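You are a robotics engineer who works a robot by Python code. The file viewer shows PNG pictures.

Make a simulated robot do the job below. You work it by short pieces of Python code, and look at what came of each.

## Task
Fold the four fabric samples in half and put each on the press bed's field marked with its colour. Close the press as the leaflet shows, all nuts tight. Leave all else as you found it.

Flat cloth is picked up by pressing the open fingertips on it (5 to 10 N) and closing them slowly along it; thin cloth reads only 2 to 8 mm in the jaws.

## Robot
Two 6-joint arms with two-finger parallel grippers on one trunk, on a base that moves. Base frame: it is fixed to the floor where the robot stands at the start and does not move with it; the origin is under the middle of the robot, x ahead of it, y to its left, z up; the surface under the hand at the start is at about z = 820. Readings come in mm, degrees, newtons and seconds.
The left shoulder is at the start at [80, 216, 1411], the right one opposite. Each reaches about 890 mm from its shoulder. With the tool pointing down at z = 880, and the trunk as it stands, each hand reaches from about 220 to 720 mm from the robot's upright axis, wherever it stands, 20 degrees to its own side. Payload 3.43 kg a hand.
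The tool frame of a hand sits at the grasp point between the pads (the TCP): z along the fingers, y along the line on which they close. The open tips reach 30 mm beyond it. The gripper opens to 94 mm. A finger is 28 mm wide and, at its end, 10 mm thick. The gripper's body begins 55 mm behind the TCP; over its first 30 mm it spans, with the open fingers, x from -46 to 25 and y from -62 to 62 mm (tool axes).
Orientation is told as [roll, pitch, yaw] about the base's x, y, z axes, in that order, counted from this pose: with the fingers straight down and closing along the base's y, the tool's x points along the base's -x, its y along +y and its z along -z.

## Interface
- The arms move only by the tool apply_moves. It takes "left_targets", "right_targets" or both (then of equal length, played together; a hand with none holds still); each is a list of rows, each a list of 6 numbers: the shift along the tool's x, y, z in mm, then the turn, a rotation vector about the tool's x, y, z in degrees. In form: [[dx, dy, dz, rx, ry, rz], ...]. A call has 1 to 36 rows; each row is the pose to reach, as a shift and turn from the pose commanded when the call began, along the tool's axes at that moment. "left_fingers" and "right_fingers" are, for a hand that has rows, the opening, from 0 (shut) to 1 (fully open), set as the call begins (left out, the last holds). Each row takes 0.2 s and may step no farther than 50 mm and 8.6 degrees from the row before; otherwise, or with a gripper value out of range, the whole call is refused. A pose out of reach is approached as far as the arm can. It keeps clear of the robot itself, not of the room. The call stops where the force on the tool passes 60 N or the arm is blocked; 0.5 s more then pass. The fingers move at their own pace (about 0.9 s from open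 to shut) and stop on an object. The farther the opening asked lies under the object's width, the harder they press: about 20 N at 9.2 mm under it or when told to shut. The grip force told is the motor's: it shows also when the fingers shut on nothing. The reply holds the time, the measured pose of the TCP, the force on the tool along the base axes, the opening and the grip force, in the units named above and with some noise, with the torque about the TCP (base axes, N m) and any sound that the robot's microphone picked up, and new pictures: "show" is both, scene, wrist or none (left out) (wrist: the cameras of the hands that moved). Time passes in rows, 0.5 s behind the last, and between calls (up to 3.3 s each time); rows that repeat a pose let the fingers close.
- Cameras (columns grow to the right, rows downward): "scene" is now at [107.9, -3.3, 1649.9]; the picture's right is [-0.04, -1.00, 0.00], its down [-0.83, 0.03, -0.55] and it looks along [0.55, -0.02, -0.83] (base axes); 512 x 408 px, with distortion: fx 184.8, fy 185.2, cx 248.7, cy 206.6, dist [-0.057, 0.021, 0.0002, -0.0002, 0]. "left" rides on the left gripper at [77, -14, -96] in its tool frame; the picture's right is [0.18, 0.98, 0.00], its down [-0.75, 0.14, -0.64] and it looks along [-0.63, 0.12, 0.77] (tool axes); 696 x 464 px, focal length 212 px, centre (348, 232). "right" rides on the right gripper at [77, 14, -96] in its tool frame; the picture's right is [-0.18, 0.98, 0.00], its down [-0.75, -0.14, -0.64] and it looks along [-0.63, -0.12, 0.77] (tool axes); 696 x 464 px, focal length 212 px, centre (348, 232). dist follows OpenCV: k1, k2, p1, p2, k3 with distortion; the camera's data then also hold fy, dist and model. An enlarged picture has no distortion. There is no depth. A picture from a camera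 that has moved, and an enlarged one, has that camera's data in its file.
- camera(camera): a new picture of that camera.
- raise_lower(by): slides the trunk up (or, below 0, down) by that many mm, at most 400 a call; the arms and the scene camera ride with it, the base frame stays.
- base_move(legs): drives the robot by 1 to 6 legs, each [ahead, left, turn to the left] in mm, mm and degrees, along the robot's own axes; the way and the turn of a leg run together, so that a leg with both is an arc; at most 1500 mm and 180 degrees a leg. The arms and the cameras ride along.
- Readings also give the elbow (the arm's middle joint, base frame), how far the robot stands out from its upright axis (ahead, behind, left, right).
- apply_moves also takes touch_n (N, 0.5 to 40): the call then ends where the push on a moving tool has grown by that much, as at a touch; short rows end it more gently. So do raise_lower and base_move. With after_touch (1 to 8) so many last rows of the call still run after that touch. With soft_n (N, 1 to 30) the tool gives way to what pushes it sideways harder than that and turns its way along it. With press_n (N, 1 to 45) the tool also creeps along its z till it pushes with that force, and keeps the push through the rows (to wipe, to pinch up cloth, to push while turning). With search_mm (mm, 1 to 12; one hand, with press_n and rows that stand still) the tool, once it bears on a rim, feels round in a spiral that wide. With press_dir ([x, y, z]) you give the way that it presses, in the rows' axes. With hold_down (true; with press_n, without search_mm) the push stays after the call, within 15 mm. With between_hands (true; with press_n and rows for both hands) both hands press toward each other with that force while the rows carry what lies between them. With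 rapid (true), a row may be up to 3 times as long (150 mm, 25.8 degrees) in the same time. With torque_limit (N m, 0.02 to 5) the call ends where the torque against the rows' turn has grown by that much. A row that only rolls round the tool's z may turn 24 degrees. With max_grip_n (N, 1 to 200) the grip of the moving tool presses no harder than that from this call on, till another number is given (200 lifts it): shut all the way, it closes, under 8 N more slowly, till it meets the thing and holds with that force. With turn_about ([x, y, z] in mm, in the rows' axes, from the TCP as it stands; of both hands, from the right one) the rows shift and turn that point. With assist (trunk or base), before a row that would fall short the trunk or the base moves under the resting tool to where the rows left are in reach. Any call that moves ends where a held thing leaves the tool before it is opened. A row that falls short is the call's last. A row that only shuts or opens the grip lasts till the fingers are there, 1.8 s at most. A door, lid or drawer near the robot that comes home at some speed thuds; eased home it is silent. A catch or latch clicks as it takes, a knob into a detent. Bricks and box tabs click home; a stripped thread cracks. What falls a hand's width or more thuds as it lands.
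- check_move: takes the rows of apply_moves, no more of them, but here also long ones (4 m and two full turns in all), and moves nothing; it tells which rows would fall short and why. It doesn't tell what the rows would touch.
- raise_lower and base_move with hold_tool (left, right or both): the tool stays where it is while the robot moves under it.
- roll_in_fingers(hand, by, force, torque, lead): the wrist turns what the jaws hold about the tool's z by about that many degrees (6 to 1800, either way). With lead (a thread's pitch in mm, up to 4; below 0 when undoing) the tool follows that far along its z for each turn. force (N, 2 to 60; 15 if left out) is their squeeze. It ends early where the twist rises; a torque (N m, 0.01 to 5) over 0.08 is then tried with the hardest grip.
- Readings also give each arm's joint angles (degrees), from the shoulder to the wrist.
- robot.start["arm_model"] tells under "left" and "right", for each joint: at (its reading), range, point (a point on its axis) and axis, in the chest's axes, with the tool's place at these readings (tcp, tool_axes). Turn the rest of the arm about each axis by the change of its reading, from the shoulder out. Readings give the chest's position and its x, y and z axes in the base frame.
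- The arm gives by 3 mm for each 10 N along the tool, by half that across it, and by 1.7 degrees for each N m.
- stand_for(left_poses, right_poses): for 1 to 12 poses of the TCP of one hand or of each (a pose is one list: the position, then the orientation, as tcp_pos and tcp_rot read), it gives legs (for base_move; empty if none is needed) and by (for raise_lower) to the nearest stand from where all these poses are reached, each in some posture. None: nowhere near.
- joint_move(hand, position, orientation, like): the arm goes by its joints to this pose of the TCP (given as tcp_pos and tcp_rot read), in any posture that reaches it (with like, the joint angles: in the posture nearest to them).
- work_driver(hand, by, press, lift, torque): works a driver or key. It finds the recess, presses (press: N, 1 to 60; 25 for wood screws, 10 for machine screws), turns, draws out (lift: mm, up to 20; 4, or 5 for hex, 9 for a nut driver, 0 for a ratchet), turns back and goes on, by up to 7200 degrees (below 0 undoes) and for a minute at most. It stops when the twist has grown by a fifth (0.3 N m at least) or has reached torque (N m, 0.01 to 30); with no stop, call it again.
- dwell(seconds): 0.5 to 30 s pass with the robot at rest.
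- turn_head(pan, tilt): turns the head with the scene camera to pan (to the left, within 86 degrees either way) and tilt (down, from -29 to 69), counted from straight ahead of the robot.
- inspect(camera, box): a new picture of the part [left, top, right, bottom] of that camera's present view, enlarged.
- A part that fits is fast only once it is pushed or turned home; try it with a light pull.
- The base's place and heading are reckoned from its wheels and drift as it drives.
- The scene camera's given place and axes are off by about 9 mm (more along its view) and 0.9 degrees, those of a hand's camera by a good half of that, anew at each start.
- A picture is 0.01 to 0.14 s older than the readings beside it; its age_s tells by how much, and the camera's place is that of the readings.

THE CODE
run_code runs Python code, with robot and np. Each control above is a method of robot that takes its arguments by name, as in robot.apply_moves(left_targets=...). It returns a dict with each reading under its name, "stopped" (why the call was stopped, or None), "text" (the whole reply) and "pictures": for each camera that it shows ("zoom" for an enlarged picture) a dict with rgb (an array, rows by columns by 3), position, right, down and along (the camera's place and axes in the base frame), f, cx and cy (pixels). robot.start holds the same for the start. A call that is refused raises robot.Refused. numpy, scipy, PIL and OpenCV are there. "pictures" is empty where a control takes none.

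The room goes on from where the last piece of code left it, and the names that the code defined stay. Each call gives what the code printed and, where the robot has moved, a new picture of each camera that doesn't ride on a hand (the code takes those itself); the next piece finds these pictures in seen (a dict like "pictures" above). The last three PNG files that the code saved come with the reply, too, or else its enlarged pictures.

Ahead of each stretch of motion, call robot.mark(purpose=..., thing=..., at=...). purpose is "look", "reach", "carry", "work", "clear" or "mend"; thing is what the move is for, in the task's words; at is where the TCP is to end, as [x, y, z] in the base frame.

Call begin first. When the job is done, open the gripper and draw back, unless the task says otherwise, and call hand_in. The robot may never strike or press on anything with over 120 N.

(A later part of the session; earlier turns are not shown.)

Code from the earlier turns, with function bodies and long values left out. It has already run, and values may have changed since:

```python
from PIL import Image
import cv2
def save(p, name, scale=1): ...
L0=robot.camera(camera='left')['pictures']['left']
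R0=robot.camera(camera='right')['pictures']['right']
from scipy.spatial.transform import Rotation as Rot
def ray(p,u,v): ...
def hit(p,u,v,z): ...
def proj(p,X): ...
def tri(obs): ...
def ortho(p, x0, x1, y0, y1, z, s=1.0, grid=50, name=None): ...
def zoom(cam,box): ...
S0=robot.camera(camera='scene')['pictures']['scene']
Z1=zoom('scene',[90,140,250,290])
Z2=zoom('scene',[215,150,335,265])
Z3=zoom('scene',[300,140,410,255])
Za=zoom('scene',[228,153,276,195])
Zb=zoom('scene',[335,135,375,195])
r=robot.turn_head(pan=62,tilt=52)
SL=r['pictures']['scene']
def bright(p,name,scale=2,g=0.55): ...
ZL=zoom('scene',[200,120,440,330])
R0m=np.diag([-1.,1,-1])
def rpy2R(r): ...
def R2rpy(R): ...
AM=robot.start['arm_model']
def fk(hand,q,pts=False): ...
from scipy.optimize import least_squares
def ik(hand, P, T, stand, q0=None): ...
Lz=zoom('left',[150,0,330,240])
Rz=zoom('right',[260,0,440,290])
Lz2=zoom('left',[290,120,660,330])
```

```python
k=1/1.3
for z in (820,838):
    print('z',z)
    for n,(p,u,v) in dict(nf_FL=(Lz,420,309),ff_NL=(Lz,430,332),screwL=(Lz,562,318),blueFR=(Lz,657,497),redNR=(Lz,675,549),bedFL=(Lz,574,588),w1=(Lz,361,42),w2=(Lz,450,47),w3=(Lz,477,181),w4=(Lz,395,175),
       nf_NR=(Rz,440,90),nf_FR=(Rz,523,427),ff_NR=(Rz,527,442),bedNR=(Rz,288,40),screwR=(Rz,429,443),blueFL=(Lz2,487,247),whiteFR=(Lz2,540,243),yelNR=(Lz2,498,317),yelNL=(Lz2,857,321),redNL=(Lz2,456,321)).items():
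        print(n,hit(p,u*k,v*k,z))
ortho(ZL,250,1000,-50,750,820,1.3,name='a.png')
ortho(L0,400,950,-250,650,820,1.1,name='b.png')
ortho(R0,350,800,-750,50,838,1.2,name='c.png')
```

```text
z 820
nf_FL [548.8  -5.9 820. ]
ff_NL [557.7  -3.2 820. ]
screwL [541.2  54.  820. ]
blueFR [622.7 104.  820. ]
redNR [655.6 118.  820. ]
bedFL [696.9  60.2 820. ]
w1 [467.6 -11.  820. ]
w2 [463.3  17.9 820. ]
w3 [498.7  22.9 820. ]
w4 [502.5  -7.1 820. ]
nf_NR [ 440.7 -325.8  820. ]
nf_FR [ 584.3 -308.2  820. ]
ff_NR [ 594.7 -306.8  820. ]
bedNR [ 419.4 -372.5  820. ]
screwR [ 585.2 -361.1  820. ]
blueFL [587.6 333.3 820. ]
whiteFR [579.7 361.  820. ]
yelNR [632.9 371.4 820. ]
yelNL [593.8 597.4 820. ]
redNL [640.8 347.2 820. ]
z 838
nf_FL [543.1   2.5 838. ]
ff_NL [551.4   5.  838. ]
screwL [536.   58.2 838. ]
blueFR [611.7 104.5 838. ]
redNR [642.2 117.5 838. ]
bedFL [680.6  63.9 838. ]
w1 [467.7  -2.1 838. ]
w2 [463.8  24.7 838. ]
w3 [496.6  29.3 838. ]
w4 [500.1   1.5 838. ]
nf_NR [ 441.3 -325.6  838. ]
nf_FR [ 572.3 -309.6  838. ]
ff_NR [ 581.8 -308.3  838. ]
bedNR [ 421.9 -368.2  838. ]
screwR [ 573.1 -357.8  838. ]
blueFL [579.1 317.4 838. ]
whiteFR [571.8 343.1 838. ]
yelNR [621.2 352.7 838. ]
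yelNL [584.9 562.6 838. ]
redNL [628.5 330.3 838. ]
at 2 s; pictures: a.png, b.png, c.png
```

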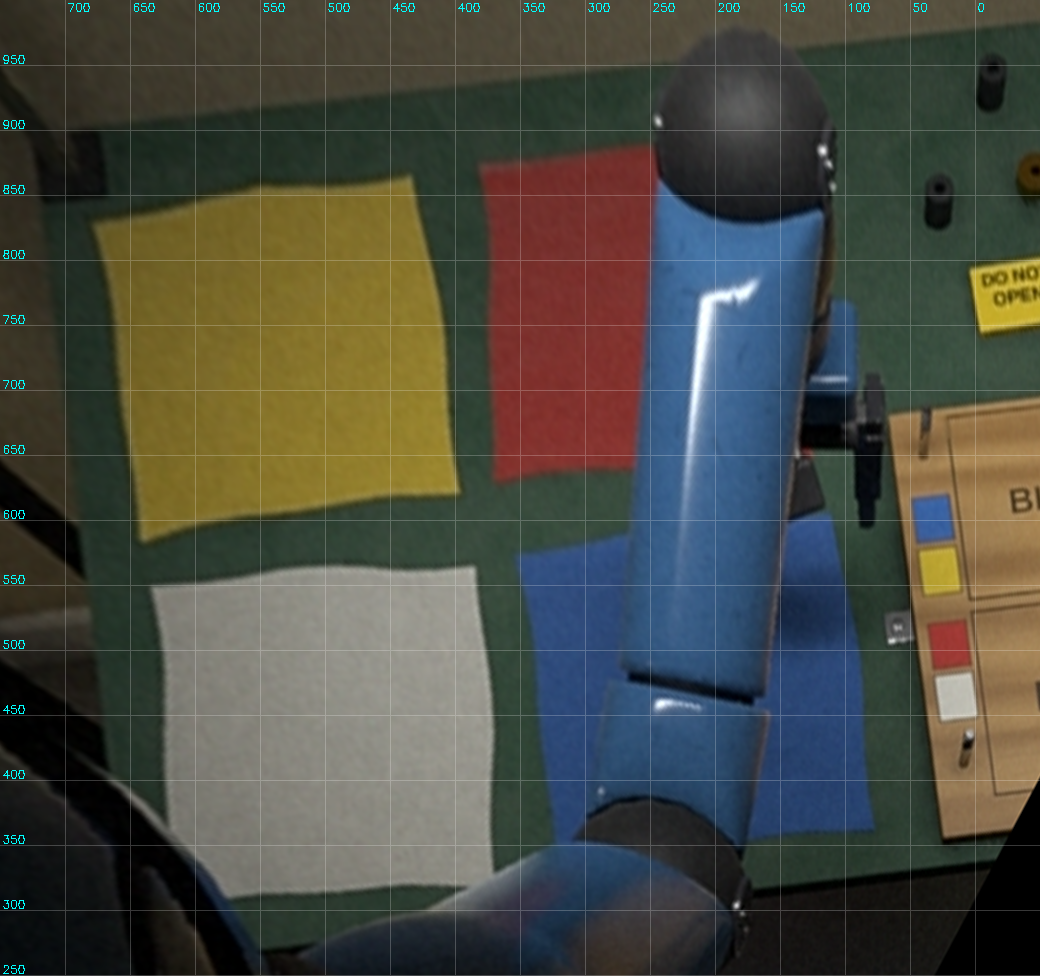

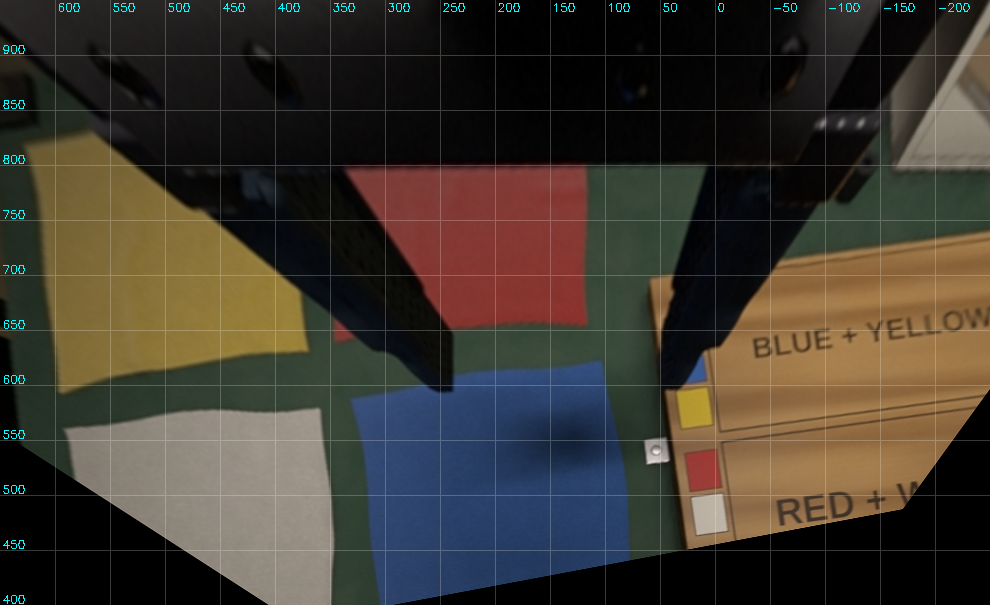

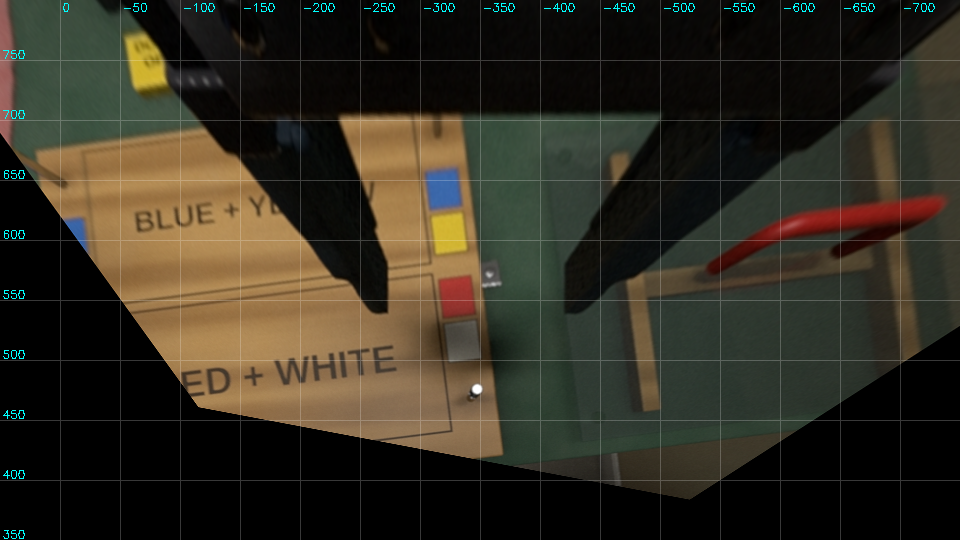

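```python
def zb(cam,cx,cy,w): 
    h=w*(408/512 if cam=='scene' else 464/696)
    return zoom(cam,[cx-w/2,cy-h/2,cx+w/2,cy+h/2])
def mosaic(ims,name,cols=2):
    ims=[np.asarray(i).astype(np.uint8) for i in ims]
    h=max(i.shape[0] for i in ims); w=max(i.shape[1] for i in ims); rows=(len(ims)+cols-1)//cols
    M=np.zeros((rows*h,cols*w,3),np.uint8)
    for n,i in enumerate(ims): M[(n//cols)*h:(n//cols)*h+i.shape[0],(n%cols)*w:(n%cols)*w+i.shape[1]]=i
    Image.fromarray(M).save(name)
def gam(a,g=0.45): return ((np.asarray(a)/255.)**g*255).astype(np.uint8)
FT=[zb('left',268,195,116),zb('left',428,218,116),zb('right',268,218,116),zb('right',430,192,116)]
ims=[]
for p,h in zip(FT,['left','left','right','right']):
    P=np.array(robot.start[h+'_tcp_pos']); T=rpy2R(robot.start[h+'_tcp_rot'])
    im=np.ascontiguousarray(gam(p['rgb']))
    for sx in (-14,14):
        for sy in (-47,47):
            for zz in (30,0):
                uv=proj(p,P+T@np.array([sx,sy,zz]))[0]
                cv2.circle(im,(int(uv[0]),int(uv[1])),3,(255,0,0) if zz else (0,255,0),1)
    ims.append(im)
mosaic(ims,'a.png')
```

```text
at 2 s; pictures: a.png
```

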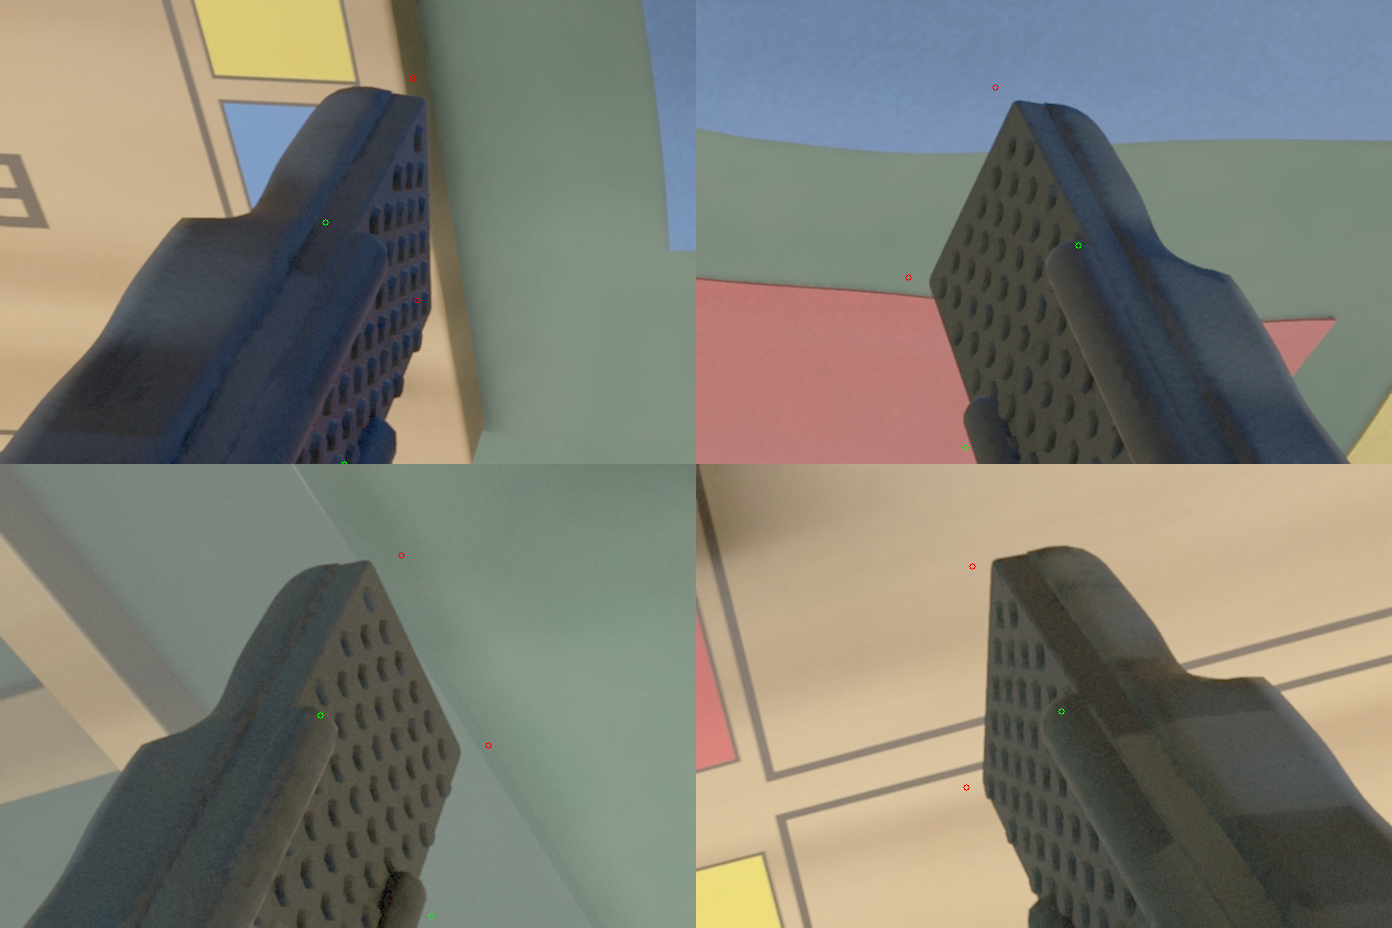

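```python
from scipy import ndimage as ndi
PAR={};PRI={}
def par(n,v,s,mean=None):
    if n not in PAR:
        PAR[n]=np.atleast_1d(np.array(v,float)); PRI[n]=(np.atleast_1d(np.array(v if mean is None else mean,float)).copy(),np.broadcast_to(np.array(s,float),PAR[n].shape).copy())
par('c_scene',[0]*6,[6,6,10,.7,.7,.7]); par('c_left',[0]*6,[3,3,5,.4,.4,.4]); par('c_right',[0]*6,[3,3,5,.4,.4,.4])
par('bed',[565,-150,822,6.5],[50,50,30,5]); par('tab',[807],[30])
par('dim',[151,5,142,157,187,9,45,50,85],5); par('tip',[13.5,47.5,29.7],[1,.8,.4])
par('s0',[0,0,0],1e-3)
STAND='s0'; OBS=[]; NPOSE=[0]
def Rz_(a): 
    a=np.radians(a);c,s=np.cos(a),np.sin(a); return np.array([[c,-s,0],[s,c,0],[0,0,1.]])
PIV=np.array([600.,0,0])
def o2w(X,st=None):
    s=PAR[st or STAND]; return (np.array(X,float)-PIV)@Rz_(s[2]).T+PIV+np.array([s[0],s[1],0])
def w2o(X,st=None):
    s=PAR[st or STAND]; return (np.array(X,float)-PIV-np.array([s[0],s[1],0]))@Rz_(s[2])+PIV
def tag(p,cam,st=None,pose=None):
    p['cam']=cam; p['st']=st or STAND
    key=pose or 'p_%s_%s_%d_%d_%d_%d'%(cam,p['st'],*np.round(p['position']/3),round(p['along'][0]*50))
    p['pk']=key; return p
def fix(p,world=True,usepose=True):
    d=PAR['c_'+p['cam']].copy()
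    if usepose and p.get('pk') in PAR: d=d+PAR[p['pk']]
    A=np.stack([p['right'],p['down'],p['along']],1)
    U,_,Vt=np.linalg.svd(A); A=U@Vt
    pos=np.array(p['position'])+A@d[:3]; A=A@Rot.from_rotvec(np.radians(d[3:])).as_matrix()
    if world: pos=o2w(pos,p['st']); A=Rz_(PAR[p['st']][2])@A
    q=dict(p); q.update(position=pos,right=A[:,0],down=A[:,1],along=A[:,2]); return q
def b2w(X):
    b=PAR['bed']; X=np.array(X,float); return X@Rz_(b[3]).T+b[:3]
def w2b(X):
    b=PAR['bed']; return (np.array(X,float)-b[:3])@Rz_(b[3])
def bedsegs():
    A,g,h,s1,s2,t1,t2,t3,t4=PAR['dim']; rects=[(g,g+h,-A,A),(-g-h,-g,-A,A)]
    for sa in(1,-1):
        for sb in(1,-1):
            rects+=[(sa*t1,sa*t2,sb*s1,sb*s2),(sa*t3,sa*t4,sb*s1,sb*s2)]
    S=[]
    for a0,a1,b0,b1 in rects: S+=[(0,a0,b0,b1),(0,a1,b0,b1),(1,b0,a0,a1),(1,b1,a0,a1)]
    return np.array(S)
def rays(p,uv):
    uv=np.atleast_2d(uv); x=(uv[:,0]-p['cx'])/p['f']; y=(uv[:,1]-p['cy'])/p.get('fy',p['f'])
    return np.array(p['along'])[None]+x[:,None]*np.array(p['right'])+y[:,None]*np.array(p['down'])
def hits(p,uv,z):
    d=rays(p,uv); return p['position']+d*((z-p['position'][2])/d[:,2])[:,None]
def slim(p): return {k:v for k,v in p.items() if k!='rgb'}
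def addobs(kind,p,**k):
    if kind!='tip': par(p['pk'],[0]*6,[.5,.5,.5,.06,.06,.06])
    OBS.append(dict(kind=kind,p=slim(p),**k))
def lmpos(n):
    v=PAR[n]
    if n.startswith('T_'): return np.array([v[0],v[1],PAR['tab'][0]+1.5])
    if n.startswith('B_'): return np.array([v[0],v[1],PAR['bed'][2]])
    return v
def resid1(o):
    if o['kind']=='tip':
        q=fix(o['p'],False,False); X=o['P']+o['T']@(PAR['tip']*o['sg']+np.array([0,o.get('dy',0),0])); return (proj(q,X)[0]-o['uv'])/3.
    q=fix(o['p'])
    if o['kind']=='bedpt': return (proj(q,b2w(o['f']()))[0]-o['uv'])/o['s']
    if o['kind']=='lm': return (proj(q,lmpos(o['n']))[0]-o['uv'])/o['s']
    if o['kind']=='line':
        S=bedsegs()[o['i']]; X=w2b(hits(q,o['uv'],PAR['bed'][2]))
        return (X[np.arange(len(S)),S[:,0].astype(int)]-S[:,1])/o['s']
    if o['kind']=='val': return np.atleast_1d(o['f']())
def solve(names=None,obs=None,verbose=True):
    names=names or list(PAR); obs=OBS if obs is None else obs
    def setx(x):
        i=0
        for n in names: m=len(PAR[n]); PAR[n]=x[i:i+m].copy(); i+=m
    def f(x):
        setx(x); r=np.concatenate([resid1(o) for o in obs]); r=np.sign(r)*np.sqrt(2*4*(np.sqrt(1+r*r/4)-1))
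        return np.concatenate([r]+[(PAR[n]-PRI[n][0])/PRI[n][1] for n in names])
    s=least_squares(f,np.concatenate([PAR[n] for n in names]),max_nfev=12,x_scale='jac'); setx(s.x)
    if verbose:
        with np.printoptions(precision=2):
            print('cost',round(s.cost,1),len(s.fun))
            for n in names:
                if n[:2] not in('p_','T_','B_'): print(' ',n,PAR[n])
def findlines(p,win=3.0,step=8,excl=None):
    q=fix(p); g=ndi.gaussian_filter(np.asarray(p['rgb']).astype(float).max(2),.7); H,W=g.shape
    ts=np.arange(-win-2.5,win+2.51,.1); I=[];UV=[];SS=[]
    for i,(ax,c,e0,e1) in enumerate(bedsegs()):
        ax=int(ax); e0,e1=min(e0,e1)+5,max(e0,e1)-5
        for e in np.linspace(e0,e1,max(2,int((e1-e0)/step))):
            X=np.zeros((len(ts),3)); X[:,ax]=c+ts; X[:,1-ax]=e
            if excl and excl(X[len(ts)//2]): continue
            Xw=b2w(X)
            if ((Xw-q['position'])@q['along']).min()<30: continue
            uv=proj(q,Xw)
            if uv.min()<2 or uv[:,0].max()>W-3 or uv[:,1].max()>H-3: continue
            ppm=np.linalg.norm(uv[-1]-uv[0])/(ts[-1]-ts[0])
            if ppm<.55: continue
            v=ndi.map_coordinates(g,[uv[:,1],uv[:,0]],order=1); d=22
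            sc=np.minimum(v[:-2*d],v[2*d:])-v[d:-d]; sc2=(v[:-2*d]+v[2*d:])/2-v[d:-d]
            j=np.argmax(sc2)
            if j<2 or j>len(sc)-3 or sc[j]<.12*v.max() or v.max()<50: continue
            w=np.clip(sc2-.5*sc2[j],0,None)*(np.abs(np.arange(len(sc2))-j)<15); jj=(w*np.arange(len(w))).sum()/w.sum()+d
            I.append(i); UV.append([np.interp(jj,np.arange(len(uv)),uv[:,0]),np.interp(jj,np.arange(len(uv)),uv[:,1])]); SS.append(max(.4,.8/ppm))
    return np.array(I),np.array(UV),np.array(SS)
def setlines(p,**k):
    uid=p.setdefault('uid',np.random.rand())
    OBS[:]=[o for o in OBS if not(o['kind']=='line' and o['p'].get('uid')==uid)]
    I,UV,SS=findlines(p,**k)
    if len(I): addobs('line',p,i=I,uv=UV,s=SS*max(1,np.sqrt(len(I)/25)))
    return len(I)
for p in (Z1,Z2,Z3,ZL,Za,Zb,S0,SL): tag(p,'scene')
for p in (L0,Lz,Lz2,FT[0],FT[1]): tag(p,'left')
for p in (R0,Rz,FT[2],FT[3]): tag(p,'right')
for p,h,sy,a,b in [(FT[0],'left',-1,(426,97),(430,312)),(FT[1],'left',1,(320,101),(234,284)),(FT[2],'right',-1,(371,97),(461,286)),(FT[3],'right',1,(297,97),(288,321))]:
    P=np.array(robot.start[h+'_tcp_pos']); T=rpy2R(robot.start[h+'_tcp_rot'])
    addobs('tip',p,P=P,T=T,sg=np.array([1,sy,1]),uv=np.array(a)); addobs('tip',p,P=P,T=T,sg=np.array([-1,sy,1]),uv=np.array(b))
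def fc(sa,far,sb): return lambda: np.array([sa*(PAR['dim'][1]+far*PAR['dim'][2]),sb*PAR['dim'][0],0])
def from_o(p,c,r,x1,y1,s,z=820): return proj(p,[x1-r/s,y1-c/s,z])[0]
for (c,r_),f in [((167,406),fc(1,1,1)),((591,357),fc(1,1,-1)),((615,557),fc(1,0,-1)),((191,607),fc(1,0,1)),((194,622),fc(-1,0,1)),((617,571),fc(-1,0,-1)),((641,771),fc(-1,1,-1)),((219,823),fc(-1,1,1))]:
    addobs('bedpt',Z2,f=f,uv=from_o(Z2,c,r_,1000,150,1.4),s=1.5)
for (c,r_),f in [((948,416),fc(1,1,1)),((971,600),fc(1,0,1)),((974,611),fc(-1,0,1)),((995,794),fc(-1,1,1))]:
    addobs('bedpt',ZL,f=f,uv=from_o(ZL,c,r_,1000,750,1.3),s=1.5)
for p,uv,f in [(Lz,(420,309),fc(-1,0,1)),(Lz,(430,332),fc(1,0,1)),(Rz,(440,90),fc(-1,1,-1)),(Rz,(523,427),fc(-1,0,-1)),(Rz,(527,442),fc(1,0,-1))]:
    addobs('bedpt',p,f=f,uv=np.array(uv)/1.3,s=1.5)
def lm(n,p,uv,s=1.,z=807):
    X=hit(fix(p),uv[0],uv[1],z); par(n,X[:2] if n[:2] in('T_','B_') else X,500); addobs('lm',p,n=n,uv=np.array(uv,float),s=s)
for n,(c,r_) in dict(yFL=(66,173),yFR=(390,126),yNR=(441,453),yNL=(118,501),wFL=(129,549),wFR=(458,529),wNL=(154,879),rFL=(460,112),rFR=(784,99),rNL=(476,442),bFL=(498,518),bFR=(820,474),bNR=(862,797)).items(): lm('T_'+n,Z1,from_o(Z1,c,r_,1000,750,1.3),1.)
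for n,(c,r_) in dict(yFL=(94,223),yFR=(413,176),yNR=(459,493),yNL=(141,543),wFL=(152,588),wFR=(475,566),rFL=(480,164),rNL=(495,483),bFL=(515,555),bNR=(873,829)).items(): lm('T_'+n,ZL,from_o(ZL,c,r_,1000,750,1.3),1.)
for n,(p,u,v) in dict(bFR=(Lz,657,497),rNR=(Lz,675,549),bFL=(Lz2,487,247),wFR=(Lz2,540,243),yNR=(Lz2,498,317),yNL=(Lz2,857,321),rNL=(Lz2,456,321)).items(): lm('T_'+n,p,np.array([u,v])/1.3,1.5)
solve()
for it in range(2):
    print([setlines(p) for p in (Z2,ZL,Lz,Rz,L0,R0)]); solve()
for n in PAR:
    if n[:2]=='T_': print(n,PAR[n])
print([ (o['kind'],round(float(np.sqrt(np.mean(resid1(o)**2))),1)) for o in OBS])
```

```text
cost 6.7 200
  c_scene [ 6.57  1.96  8.96 -0.39  0.71 -0.67]
  c_left [-1.83 -1.18 -1.31 -0.07 -0.1   0.3 ]
  c_right [ 0.38 -0.66  5.38 -0.01  0.14  0.05]
  bed [ 571.08 -157.12  818.88    7.26]
  tab [798.6]
  dim [151.07   4.93 142.44 157.   187.     9.    45.    50.    85.  ]
  tip [13.59 47.86 29.64]
  s0 [-0.  0. -0.]
[126, 0, 110, 87, 70, 52]
cost 18.7 645
  c_scene [ 6.26 -0.47  9.48 -0.5   0.78 -0.59]
  c_left [-1.12 -1.84 -1.62 -0.33 -0.36  0.33]
  c_right [ 0.41 -0.37  5.3   0.1   0.11  0.18]
  bed [ 570.43 -157.19  820.18    7.22]
  tab [798.07]
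  dim [151.24   4.81 141.73 156.34 185.93  10.9   45.6   51.03  86.16]
  tip [13.62 47.9  29.65]
  s0 [-0.  0. -0.]
[131, 0, 110, 86, 71, 53]
cost 16.2 651
  c_scene [ 7.09  1.23  9.17 -0.39  0.74 -0.59]
  c_left [-1.2  -2.06 -1.8  -0.43 -0.33  0.31]
  c_right [-0.31 -0.79  5.07 -0.08  0.37  0.23]
  bed [ 571.07 -157.12  819.69    7.25]
  tab [798.69]
  dim [150.98   4.83 142.32 156.02 185.75  10.94  45.77  51.17  86.51]
  tip [13.65 47.94 29.64]
  s0 [-0.  0. -0.]
T_yFL [857.9 675.2]
T_yFR [898.  429.2]
T_yNR [648.6 390.9]
T_yNL [608.3 636.5]
T_wFL [572.2 628.7]
T_wFR [590.4 378.9]
T_wNL [320.  610.8]
T_rFL [909.  376.2]
T_rFR [923.5 127.9]
T_rNL [656.9 364.2]
T_bFL [598.9 348.6]
T_bFR [635.2 100.3]
T_bNR [386.4  67.6]
T_rNR [670.9 115.3]
[('tip', 0.5), ('tip', 0.4), ('tip', 0.0), ('tip', 0.1), ('tip', 0.2), ('tip', 0.5), ('tip', 0.2), ('tip', 0.1), ('bedpt', 0.2), ('bedpt', 0.2), ('bedpt', 0.2), ('bedpt', 0.2), ('bedpt', 0.3), ('bedpt', 0.2), ('bedpt', 0.2), ('bedpt', 0.2), ('bedpt', 0.2), ('bedpt', 0.2), ('bedpt', 0.4), ('bedpt', 0.1), ('bedpt', 0.5), ('bedpt', 0.6), ('bedpt', 0.4), ('bedpt', 0.1), ('bedpt', 0.3), ('lm', 0.1), ('lm', 0.1), ('lm', 0.1), ('lm', 0.2), ('lm', 0.1), ('lm', 0.2), ('lm', 0.0), ('lm', 0.1), ('lm', 0.0), ('lm', 0.1), ('lm', 0.4), ('lm', 0.2), ('lm', 0.1), ('lm', 0.2), ('lm', 0.1), ('lm', 0.2), ('lm', 0.5), ('lm', 0.2), ('lm', 0.1), ('lm', 0.1), ('lm', 0.2), ('lm', 0.3), ('lm', 0.2), ('lm', 0.1), ('lm', 0.0), ('lm', 0.3), ('lm', 0.2), ('lm', 0.2), ('lm', 0.2), ('lm', 0.0), ('line', 0.1), ('line', 0.3), ('line', 0.2), ('line', 0.2), ('line', 0.1)]
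at 2 s; pictures: none, as the robot has not moved
```

```python
from scipy.interpolate import PchipInterpolator, CubicSpline
from scipy.spatial.transform import Slerp
LAST=dict(r)
def upd(r):
    global LAST
    if 'left_tcp_pos' in r: LAST=r
    return r
def cur(h): return np.array(LAST[h+'_tcp_pos'],float),rpy2R(LAST[h+'_tcp_rot'])
def curw(h):
    P,T=cur(h); return o2w(P),Rz_(PAR[STAND][2])@T
def toO(P,T): return w2o(P),Rz_(-PAR[STAND][2])@T
def stand():
    c=LAST['chest position']; a=LAST['chest axes'][0]; return (c[0],c[1],np.degrees(np.arctan2(a[1],a[0])),c[2])
def standw():
    s=stand(); p=o2w([s[0],s[1],0]); return (p[0],p[1],s[2]+PAR[STAND][2],s[3])
def mkrows(h,poses,frm=None):
    P0,T0=frm or curw(h)
    return [[float(x) for x in np.r_[T0.T@(P-P0),np.degrees(Rot.from_matrix(T0.T@T).as_rotvec())]] for P,T in poses]
def curve(wps,N=400):
    P=np.array([w[0] for w in wps],float); Rs=Rot.from_matrix([w[1] for w in wps])
    d=np.maximum(np.linalg.norm(np.diff(P,axis=0),axis=1),np.degrees((Rs[:-1].inv()*Rs[1:]).magnitude())*3)+1e-3
    return P,Rs,d
def plan(W,v=40,w=7.5,nmin=2,ease=(True,True)):
    # W: dict hand-> waypoints (same count), start pose is prepended
    C={h:curve([curw(h)]+list(wp)) for h,wp in W.items()}
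    d=np.max([c[2] for c in C.values()],0); s=np.r_[0,np.cumsum(d)]; ss=np.linspace(0,s[-1],600); D={}
    for h,(P,Rs,_) in C.items(): D[h]=(PchipInterpolator(s,P,axis=0),Slerp(s,Rs))
    cost=np.max([np.maximum(np.linalg.norm(np.diff(D[h][0](ss),axis=0),axis=1)/v,np.degrees((D[h][1](ss[:-1]).inv()*D[h][1](ss[1:])).magnitude())/w) for h in D],0)
    cc=np.r_[0,np.cumsum(cost+1e-9)]; n=nmin
    while True:
        wt=np.ones(n)
        if n>=3:
            if ease[0]: wt[0]=.45
            if ease[1]: wt[-1]=.35
        if n>=6:
            if ease[0]: wt[1]=.85
            if ease[1]: wt[-2]=.7
        if wt.sum()>=cc[-1]: break
        n+=1
    t=np.clip(np.interp(np.cumsum(wt)/wt.sum()*cc[-1],cc,ss),0,s[-1])
    return {h:list(zip(D[h][0](t),D[h][1](t).as_matrix())) for h in D}
def rep(r,hands=('left','right')):
    if r.get('stopped'): print('STOPPED:',r['stopped'])
    for h in hands:
        P,T=curw(h); print(h,'w',P,R2rpy(T),'F',r[h+'_wrist_force'],'M',r[h+'_torque'],'width',r[h+'_width'],'grip',r[h+'_finger_force'],'q',r[h+'_joint angles'])
    known=('time','left_','right_','trunk travel','robot x','stands out','chest','head pan')
    for l in r['text'].split('\n'):
        if not l.startswith(known): print('  >',l)
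def go(W,fingers=None,v=40,w=7.5,hold=0,check=True,nmin=2,ease=(True,True),quiet=False,**kw):
    pl=plan(W,v,w,nmin,ease); a={}
    for h in pl: a[h+'_targets']=mkrows(h,pl[h]+[pl[h][-1]]*hold)
    n=len(next(iter(a.values())))
    if n>36: raise RuntimeError('too many rows %d'%n)
    if check:
        c=robot.check_move(**a)
        if not okc(c): print(c['text']); raise RuntimeError('check failed')
    for h,f in (fingers or {}).items(): a[h+'_fingers']=float(np.clip(f/94.,0,1))
    r=upd(robot.apply_moves(**a,**kw))
    if not quiet or r.get('stopped'): rep(r,tuple(pl))
    return r
def TT(yaw,tilt=0,tdir=None):
    # tool down at yaw; then fingers swung by tilt toward world heading tdir
    T=rpy2R([0,0,yaw])
    if tilt:
        t=np.radians(PAR['bed'][3] if tdir is None else tdir); T=Rot.from_rotvec(np.radians(tilt)*np.array([np.sin(t),-np.cos(t),0])).as_matrix()@T
    return T
def tipP(X,T): return (np.array(X,float)-30*T[:,2],T)
TH=PAR['bed'][3]
def uv2w(u,v,z=0): return Rz_(TH)@np.array([u,v,z],float)
def w2uv(X): return Rz_(-TH)@np.array(X,float)
def emul(W,st):
    s=standw(); a={}
    for h,wp in W.items():
        dR=Rz_(s[2]-st[2]); ps=[(dR@(P-np.array([st[0],st[1],st[3]]))+np.array([s[0],s[1],s[3]]),dR@T) for P,T in wp]
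        a[h+'_targets']=mkrows(h,ps)
    return robot.check_move(**a)
def SU(u,v,z,dh=0): p=uv2w(u,v); return (p[0],p[1],TH+dh,z)
SG={'left':1,'right':-1}
cB=np.array([492.6,208,800])
Wb={h:[tipP(cB+uv2w(0,SG[h]*90,z),TT(TH-SG[h]*90)) for z in (60,0,130)]+[tipP(b2w([a,SG[h]*90,z]),TT(TH-SG[h]*90,t)) for a,z,t in((150,130,30),(150,100,30),(38,10,30))] for h in SG}
for st in (SU(90,-40,1411),SU(90,-40,1380)):
    c=emul(Wb,st); print({k:v for k,v in c.items() if k!='pictures'})
    for h in Wb:
        for P,T in Wb[h]: q,e,el=ik(h,P,T,st); print(h,q,round(e,1),el)
print(TT(0,30)[:,2], w2uv(hit(fix(Z1),*from_o(Z1,117,934,1000,750,1.3),799)))
```

```text
{'stopped': None, 'text': 'left hand would fall short: row 3 (row 3: joint 5 at its end (1 is at the shoulder); short by 12.0 mm and 0.0 degrees; another posture of the arm reaches the last pose; with assist the robot looks for a place from which the rows are in reach)', 'left hand would fall short': 'row 3 (row 3: joint 5 at its end (1 is at the shoulder); short by 12.0 mm and 0.0 degrees; another posture of the arm reaches the last pose; with assist the robot looks for a place from which the rows are in reach)'}
left [   9.6   -0.5    0.   105.5   -0.  -105.   -99.6] 0.0 [ 113.1  221.4 -362.5]
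left [  9.6  -1.    0.   95.3  -0.  -94.3 -99.6] 0.0 [ 110.   220.8 -362.8]
left [   9.6    1.3    0.   115.1   -0.  -115.   -99.6] 10.3 [ 124.3  223.2 -361.3]
left [-37.4  27.4   0.   77.7 -17.9 -80.9 -53.5] 0.0 [ 238.1   94.4 -304.6]
left [-37.4  26.8   0.   73.2 -18.2 -76.1 -51.9] 0.0 [ 235.8   96.1 -306.4]
left [-46.5  12.4   0.   78.5 -22.6 -70.7 -39.8] 0.0 [ 158.3  132.8 -345.7]
right [-41.9  17.6   0.   82.3   0.  -99.9 -48.1] 0.0 [ 187.3 -119.  -334.1]
right [-41.9  18.    0.   71.    0.  -88.9 -48.1] 0.0 [ 189.1 -117.4 -333. ]
right [ -41.9   19.4    0.    92.4    0.  -111.8  -48.1] 0.0 [ 195.2 -112.  -329.3]
right [  8.7  11.3   0.  101.7   4.3 -83.3 -98. ] 0.0 [ 185.9 -231.8 -347.8]
right [  8.7  10.2   0.   97.7   4.4 -78.2 -98.4] 0.0 [ 179.1 -230.7 -349.9]
right [  11.8   -8.3    0.   102.4    6.5  -64.8 -103.1] 0.0 [  64.6 -212.4 -363.7]
{'stopped': None, 'text': 'left hand would fall short: row 3, 4 (row 3: joint 5 at its end (1 is at the shoulder); short by 43.0 mm and 0.0 degrees; another posture of the arm reaches the last pose; with assist the robot looks for a place from which the rows are in reach)\nright hand would fall short: row 3, 4 (row 3: joint 5 at its end (1 is at the shoulder); short by 10.0 mm and 0.0 degrees; another posture of the arm reaches the last pose; with assist the robot looks for a place from which the rows are in reach)', 'left hand would fall short': 'row 3, 4 (row 3: joint 5 at its end (1 is at the shoulder); short by 43.0 mm and 0.0 degrees; another posture of the arm reaches the last pose; with assist the robot looks for a place from which the rows are in reach)', 'right hand would fall short': 'row 3, 4 (row 3: joint 5 at its end (1 is at the shoulder); short by 10.0 mm and 0.0 degrees; another posture of the arm reaches the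 last pose; with assist the robot looks for a place from which the rows are in reach)'}
left [   9.6    0.4    0.   110.1   -0.  -110.6  -99.6] 0.0 [ 119.   222.4 -361.9]
left [  9.6  -1.    0.  100.8  -0.  -99.8 -99.6] 0.0 [ 110.2  220.9 -362.8]
left [   9.6    0.8    0.   118.5   -0.  -115.   -99.6] 32.2 [ 121.5  222.8 -361.6]
left [-37.4  28.4   0.   81.7 -17.7 -85.7 -55.1] 0.0 [ 242.3   91.1 -301. ]
left [-37.4  27.4   0.   77.8 -17.9 -81.1 -53.6] 0.0 [ 238.2   94.3 -304.5]
left [-46.5  12.2   0.   84.4 -22.  -75.9 -42. ] 0.0 [ 157.2  134.  -346.3]
right [ -41.9   18.1    0.    87.2    0.  -105.2  -48.1] 0.0 [ 189.6 -116.9 -332.7]
right [-41.9  17.5   0.   77.2   0.  -94.7 -48.1] 0.0 [ 187.1 -119.2 -334.2]
right [ -41.9   20.5    0.    95.4    0.  -115.   -48.1] 8.0 [ 199.9 -107.7 -326.3]
right [  8.7  12.9   0.  105.4   4.3 -88.6 -97.6] 0.0 [ 195.4 -233.2 -344.7]
right [  8.7  11.4   0.  101.8   4.3 -83.5 -98. ] 0.0 [ 186.1 -231.8 -347.7]
right [  11.8   -8.2    0.   107.9    6.3  -70.3 -102.4] 0.0 [  64.7 -212.4 -363.7]
[ 0.5  0.1 -0.9] [356.4 599.8 799. ]
at 2 s; pictures: scene
```

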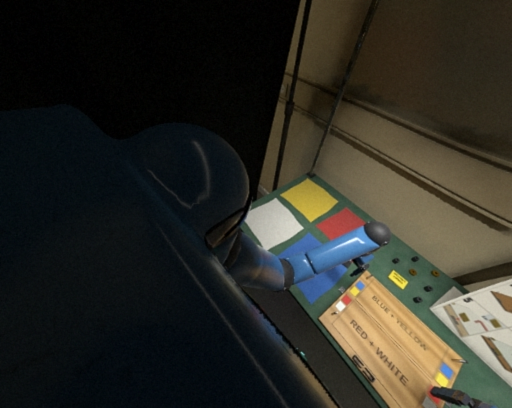

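```python
def okc(c): return 'fall short' not in c['text'] or 'no row' in c['text'].lower()
print(robot.check_move(left_targets=[[0,0,5,0,0,0]])['text'])
NS=[0]
def drive(st,**kw):
    global STAND
    s=standw(); d=Rz_(-s[2])@np.array([st[0]-s[0],st[1]-s[1],0]); dh=st[2]-s[2]
    # arc leg: rotate the chord back by half of the turn
    d=Rz_(-dh/2)@d
    r=upd(robot.base_move(legs=[[float(d[0]),float(d[1]),float(dh)]],**kw))
    NS[0]+=1; n='s%d'%NS[0]; par(n,PAR[STAND],[12,12,1.]); STAND=n
    rep(r); print('stand',np.array(standw()),'uv',w2uv([*standw()[:2],0]),'out',r['stands out'],r['robot x, y, heading'])
    return r
robot.mark(purpose='reach',thing='blue fabric sample',at=[492,208,829])
upd(robot.turn_head(pan=0,tilt=60))
r=drive(SU(60,-40,1411))
```

```text
every row is in reach
left w [591.8 160.7 973.1] [0.  0.1 7.1] F [-0.1, -0.3, -0.2] M [0.16, -0.05, 0.09] width 94.0 grip 0.1 q [-10.8, 21.5, 0.0, 91.8, 0.0, -113.3, 10.8]
right w [ 627.8 -303.2  927.1] [0.  0.1 7. ] F [-1.6, 0.9, 0.6] M [-0.34, -0.22, 0.0] width 94.0 grip 0.1 q [15.4, 17.8, 0.0, 89.0, 0.0, -106.8, -15.3]
stand [  66.9  -32.2    7.1 1410.6] uv [ 62.3 -40.4   0. ] out [590.0, 400.0, 330.0, 400.0] [62.4, -31.2, 6.9]
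at 5 s; pictures: scene
```

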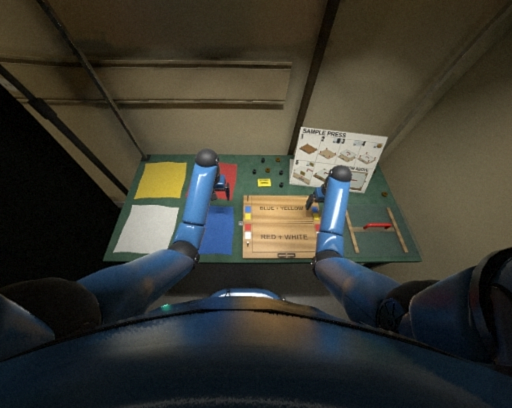

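```python
def snap(cam):
    return tag(robot.camera(camera=cam)['pictures'][cam],cam)
def zw(cam,X,full=None,margin=1.15,minw=None):
    # enlarged picture that holds the world points X
    full=full or snap(cam); uv=proj(fix(full),X); W,H=(512,408) if cam=='scene' else (696,464)
    lo,hi=uv.min(0),uv.max(0); c=(lo+hi)/2; w=max((hi-lo)[0],(hi-lo)[1]*W/H)*margin; w=min(max(w,minw or W/6),W); h=w*H/W
    c=np.clip(c,[w/2,h/2],[W-w/2,H-h/2])
    return tag(zoom(cam,[c[0]-w/2,c[1]-h/2,c[0]+w/2,c[1]+h/2]),cam)
def modelpts(excl=None):
    X=[]
    for ax,c,e0,e1 in bedsegs():
        for e in np.linspace(e0,e1,max(3,int(abs(e1-e0)/6))):
            x=np.zeros(3); x[int(ax)]=c; x[1-int(ax)]=e
            if not(excl and excl(x)): X.append(x)
    return np.array(X)
def coarse(p,rng=24,excl=None):
    q=fix(p); b=PAR['bed']; x1,y1=b[0]+260,b[1]+290
    im=ortho(q,x1-520,x1,y1-580,y1,b[2],1.,grid=0).astype(float).max(2)
    rd=np.clip(ndi.grey_closing(im,size=(7,7))-im,0,None)/(ndi.grey_closing(im,size=(7,7))+25); rd=ndi.gaussian_filter(np.clip(rd,0,.3),1.)
    M=modelpts(excl); best=(-1,)
    for th in np.arange(-2.5,2.51,.25):
        X=b2w(M@Rz_(th).T); r0=np.round(x1-X[:,0]).astype(int); c0=np.round(y1-X[:,1]).astype(int)
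        ds=np.arange(-rng,rng+1); sc=rd[np.clip(r0[:,None,None]-ds[None,:,None],0,519),np.clip(c0[:,None,None]-ds[None,None,:],0,579)].sum(0)
        i,j=np.unravel_index(sc.argmax(),sc.shape)
        if sc.max()>best[0]: best=(sc.max(),ds[i],ds[j],th)
    _,dx,dy,th=best
    # seen bed = true bed moved by (dx,dy,th) about its centre; undo it in the stand
    c=np.array([b[0],b[1],0]); Xo=w2o(c+[dx,dy,0]); s=PAR[STAND].copy(); s[2]-=th; PAR[STAND]=s; e=c-o2w(Xo); s[:2]+=e[:2]; PAR[STAND]=s
    return best
def bedbox(): return b2w([[a,b,0] for a in(-175,165) for b in(-195,195)])
def localize(ps,excl=None,docoarse=True,extra=[]):
    if docoarse: print('coarse',coarse(ps[0],excl=excl))
    for it in range(2):
        n=[setlines(p,excl=excl,win=3 if it==0 else 2) for p in ps]
        pk=list({p['pk'] for p in ps if p['pk'] in PAR})
        solve([STAND]+pk+extra,[o for o in OBS if o['p']['st']==STAND],verbose=False)
    print('lines',n,'stand',np.round(PAR[STAND],2).tolist(),'rms',[round(float(np.sqrt(np.mean(resid1(o)**2))),2) for o in OBS if o['p']['st']==STAND and o['kind']=='line'])
S1=snap('scene'); Zs=zw('scene',bedbox(),S1); L1=snap('left'); R1=snap('right')
localize([Zs,L1,R1])
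solve()
Zc=zw('scene',[[330,50,800],[950,100,800],[880,700,800],[300,630,800]],S1)
ortho(fix(Zc),280,960,0,700,800,1.4,name='a.png'); ortho(fix(Zs),350,800,-400,100,820,2,name='b.png')
Zn=zw('scene',[[1020,-700,800],[780,-760,800],[800,-560,800]],S1); save(Zn,'c.png',1.5)
```

```text
coarse (np.float64(75.09268626337544), np.int64(0), np.int64(0), np.float64(0.0))
lines [222, 49, 96] stand [-0.05, 0.18, 0.01] rms [0.09, 0.37, 0.18]
cost 21.3 1039
  c_scene [ 6.74  1.09  9.32 -0.4   0.77 -0.57]
  c_left [-1.29 -2.2  -1.72 -0.47 -0.3   0.32]
  c_right [-0.12 -0.67  5.09 -0.04  0.3   0.21]
  bed [ 571.14 -157.15  819.65    7.23]
  tab [799.34]
  dim [151.     4.84 142.37 156.14 185.72  10.89  45.83  51.3   86.71]
  tip [13.65 47.93 29.64]
  s0 [-0.  0. -0.]
  s1 [-0.04  0.14  0.01]
at 5 s; pictures: a.png, b.png, c.png
```

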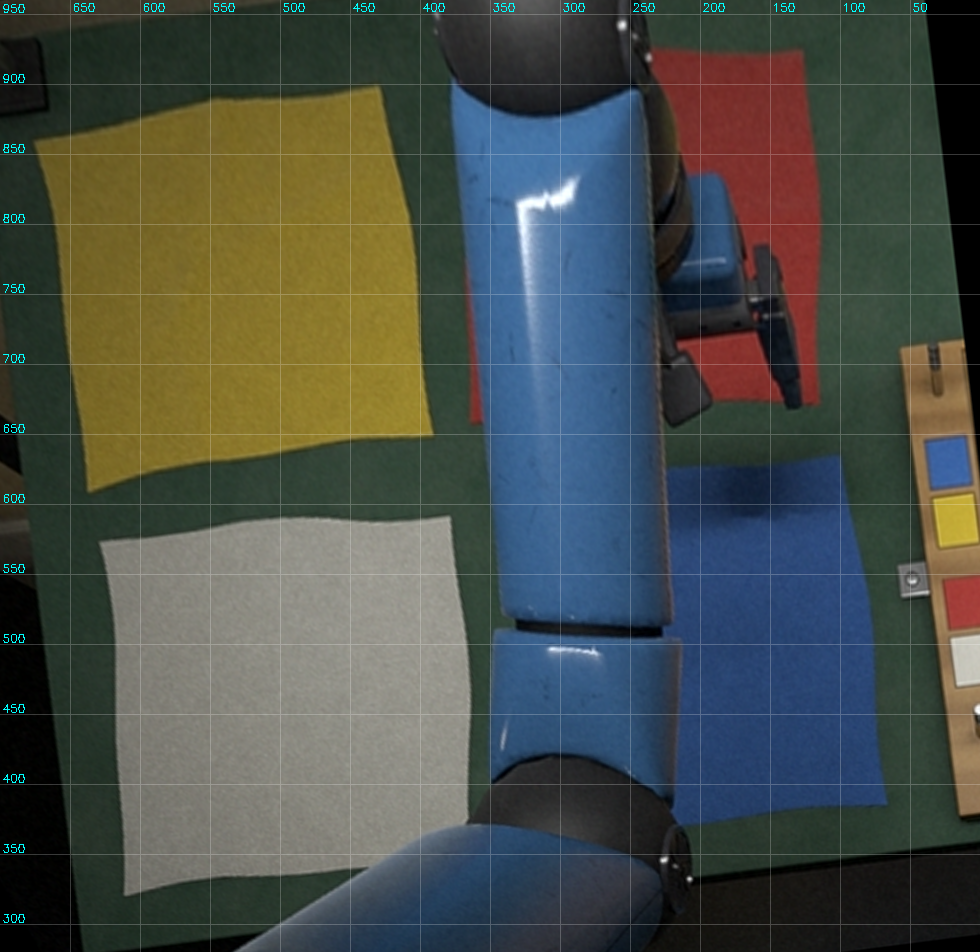

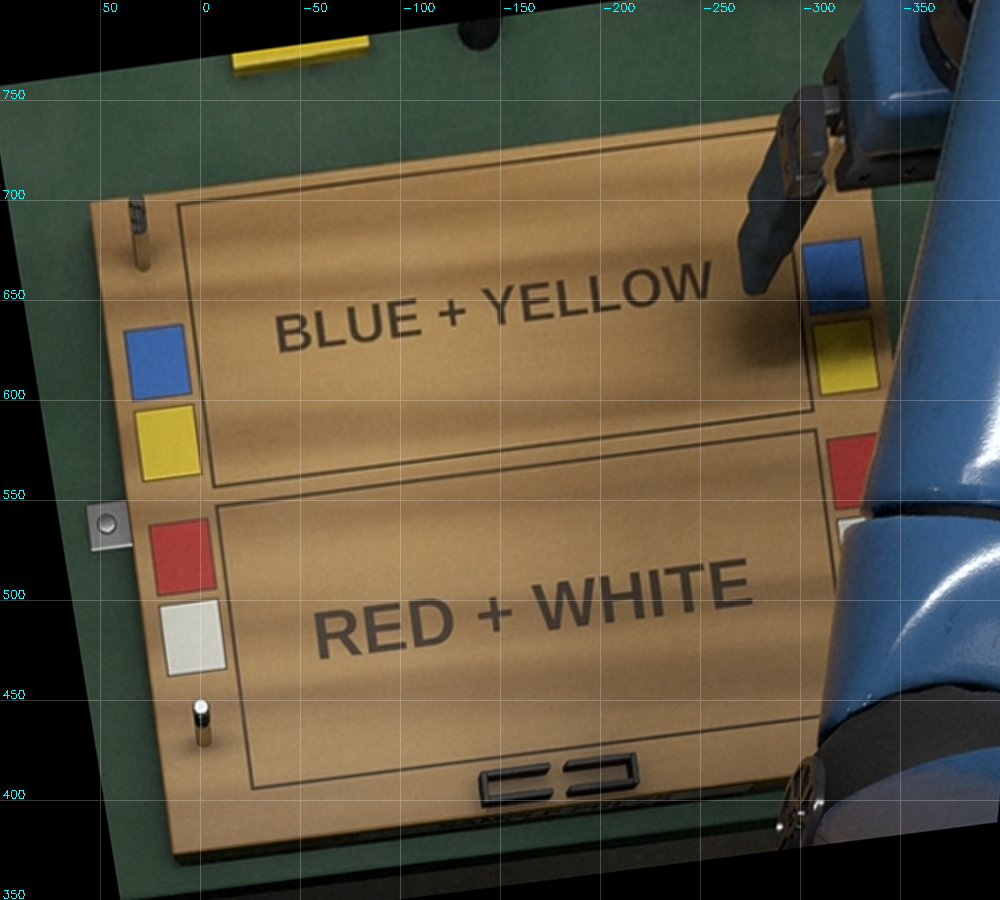

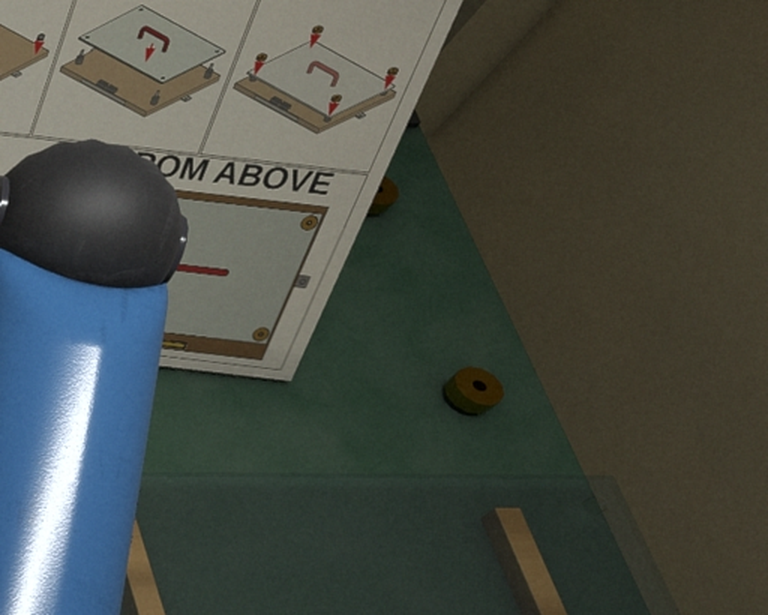

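```python
ZT=799.3
def midline(FL,FR,NR,NL,half=90):
    FL,FR,NR,NL=[np.array(x[:2],float) for x in (FL,FR,NR,NL)]
    l=(FL+NL)/2; r_=(FR+NR)/2; c=(l+r_)/2; d=(l-r_)/np.linalg.norm(l-r_); th=np.degrees(np.arctan2(-d[0],d[1]))
    return {h:np.r_[c+SG[h]*half*d,ZT] for h in SG},th
PP,th=midline(PAR['T_bFL'],PAR['T_bFR'],PAR['T_bNR'],[351,316]); print(PP,th)
up=lambda z: np.array([0,0,z],float)
robot.mark(purpose='reach',thing='blue fabric sample',at=list(map(float,w2o(PP['left']+up(30)))))
W={'left':[tipP(PP['left']+[10,0,105],TT(th-80)),tipP(PP['left']+up(60),TT(th-90))],
   'right':[tipP(PP['right']+[15,-70,105],TT(th+80)),tipP(PP['right']+up(60),TT(th+90))]}
r=go(W,fingers={'left':48,'right':48},v=45,w=8)
L=snap('left');R=snap('right')
mosaic([L['rgb'],R['rgb']],'a.png')
mosaic([ortho(fix(p),320,680,20,400,ZT+1.5,1.8) for p in (L,R)],'b.png')
```

```text
{'left': array([479.9, 297.1, 799.3]), 'right': array([505.5, 118.9, 799.3])} 8.191122492704935
left w [478.7 297.8 889.4] [  0.1   0.  -81.8] F [0.4, -0.7, -0.6] M [0.19, -0.01, -0.03] width 47.8 grip 0.0 q [9.3, 3.5, 0.0, 100.9, 0.0, -104.3, -98.1]
right w [503.7 119.7 890.6] [ 0.1  0.2 98. ] F [-1.3, -0.9, 1.1] M [-0.06, -0.25, 0.08] width 47.8 grip 0.1 q [-39.8, 21.7, 0.0, 76.4, -0.1, -98.3, -51.1]
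  > left joints allow a turn about the tool's z of: [70.0, -270.0]
  > right joints allow a turn about the tool's z of: [220.0, -120.0]
at 8 s; pictures: scene, a.png, b.png
```

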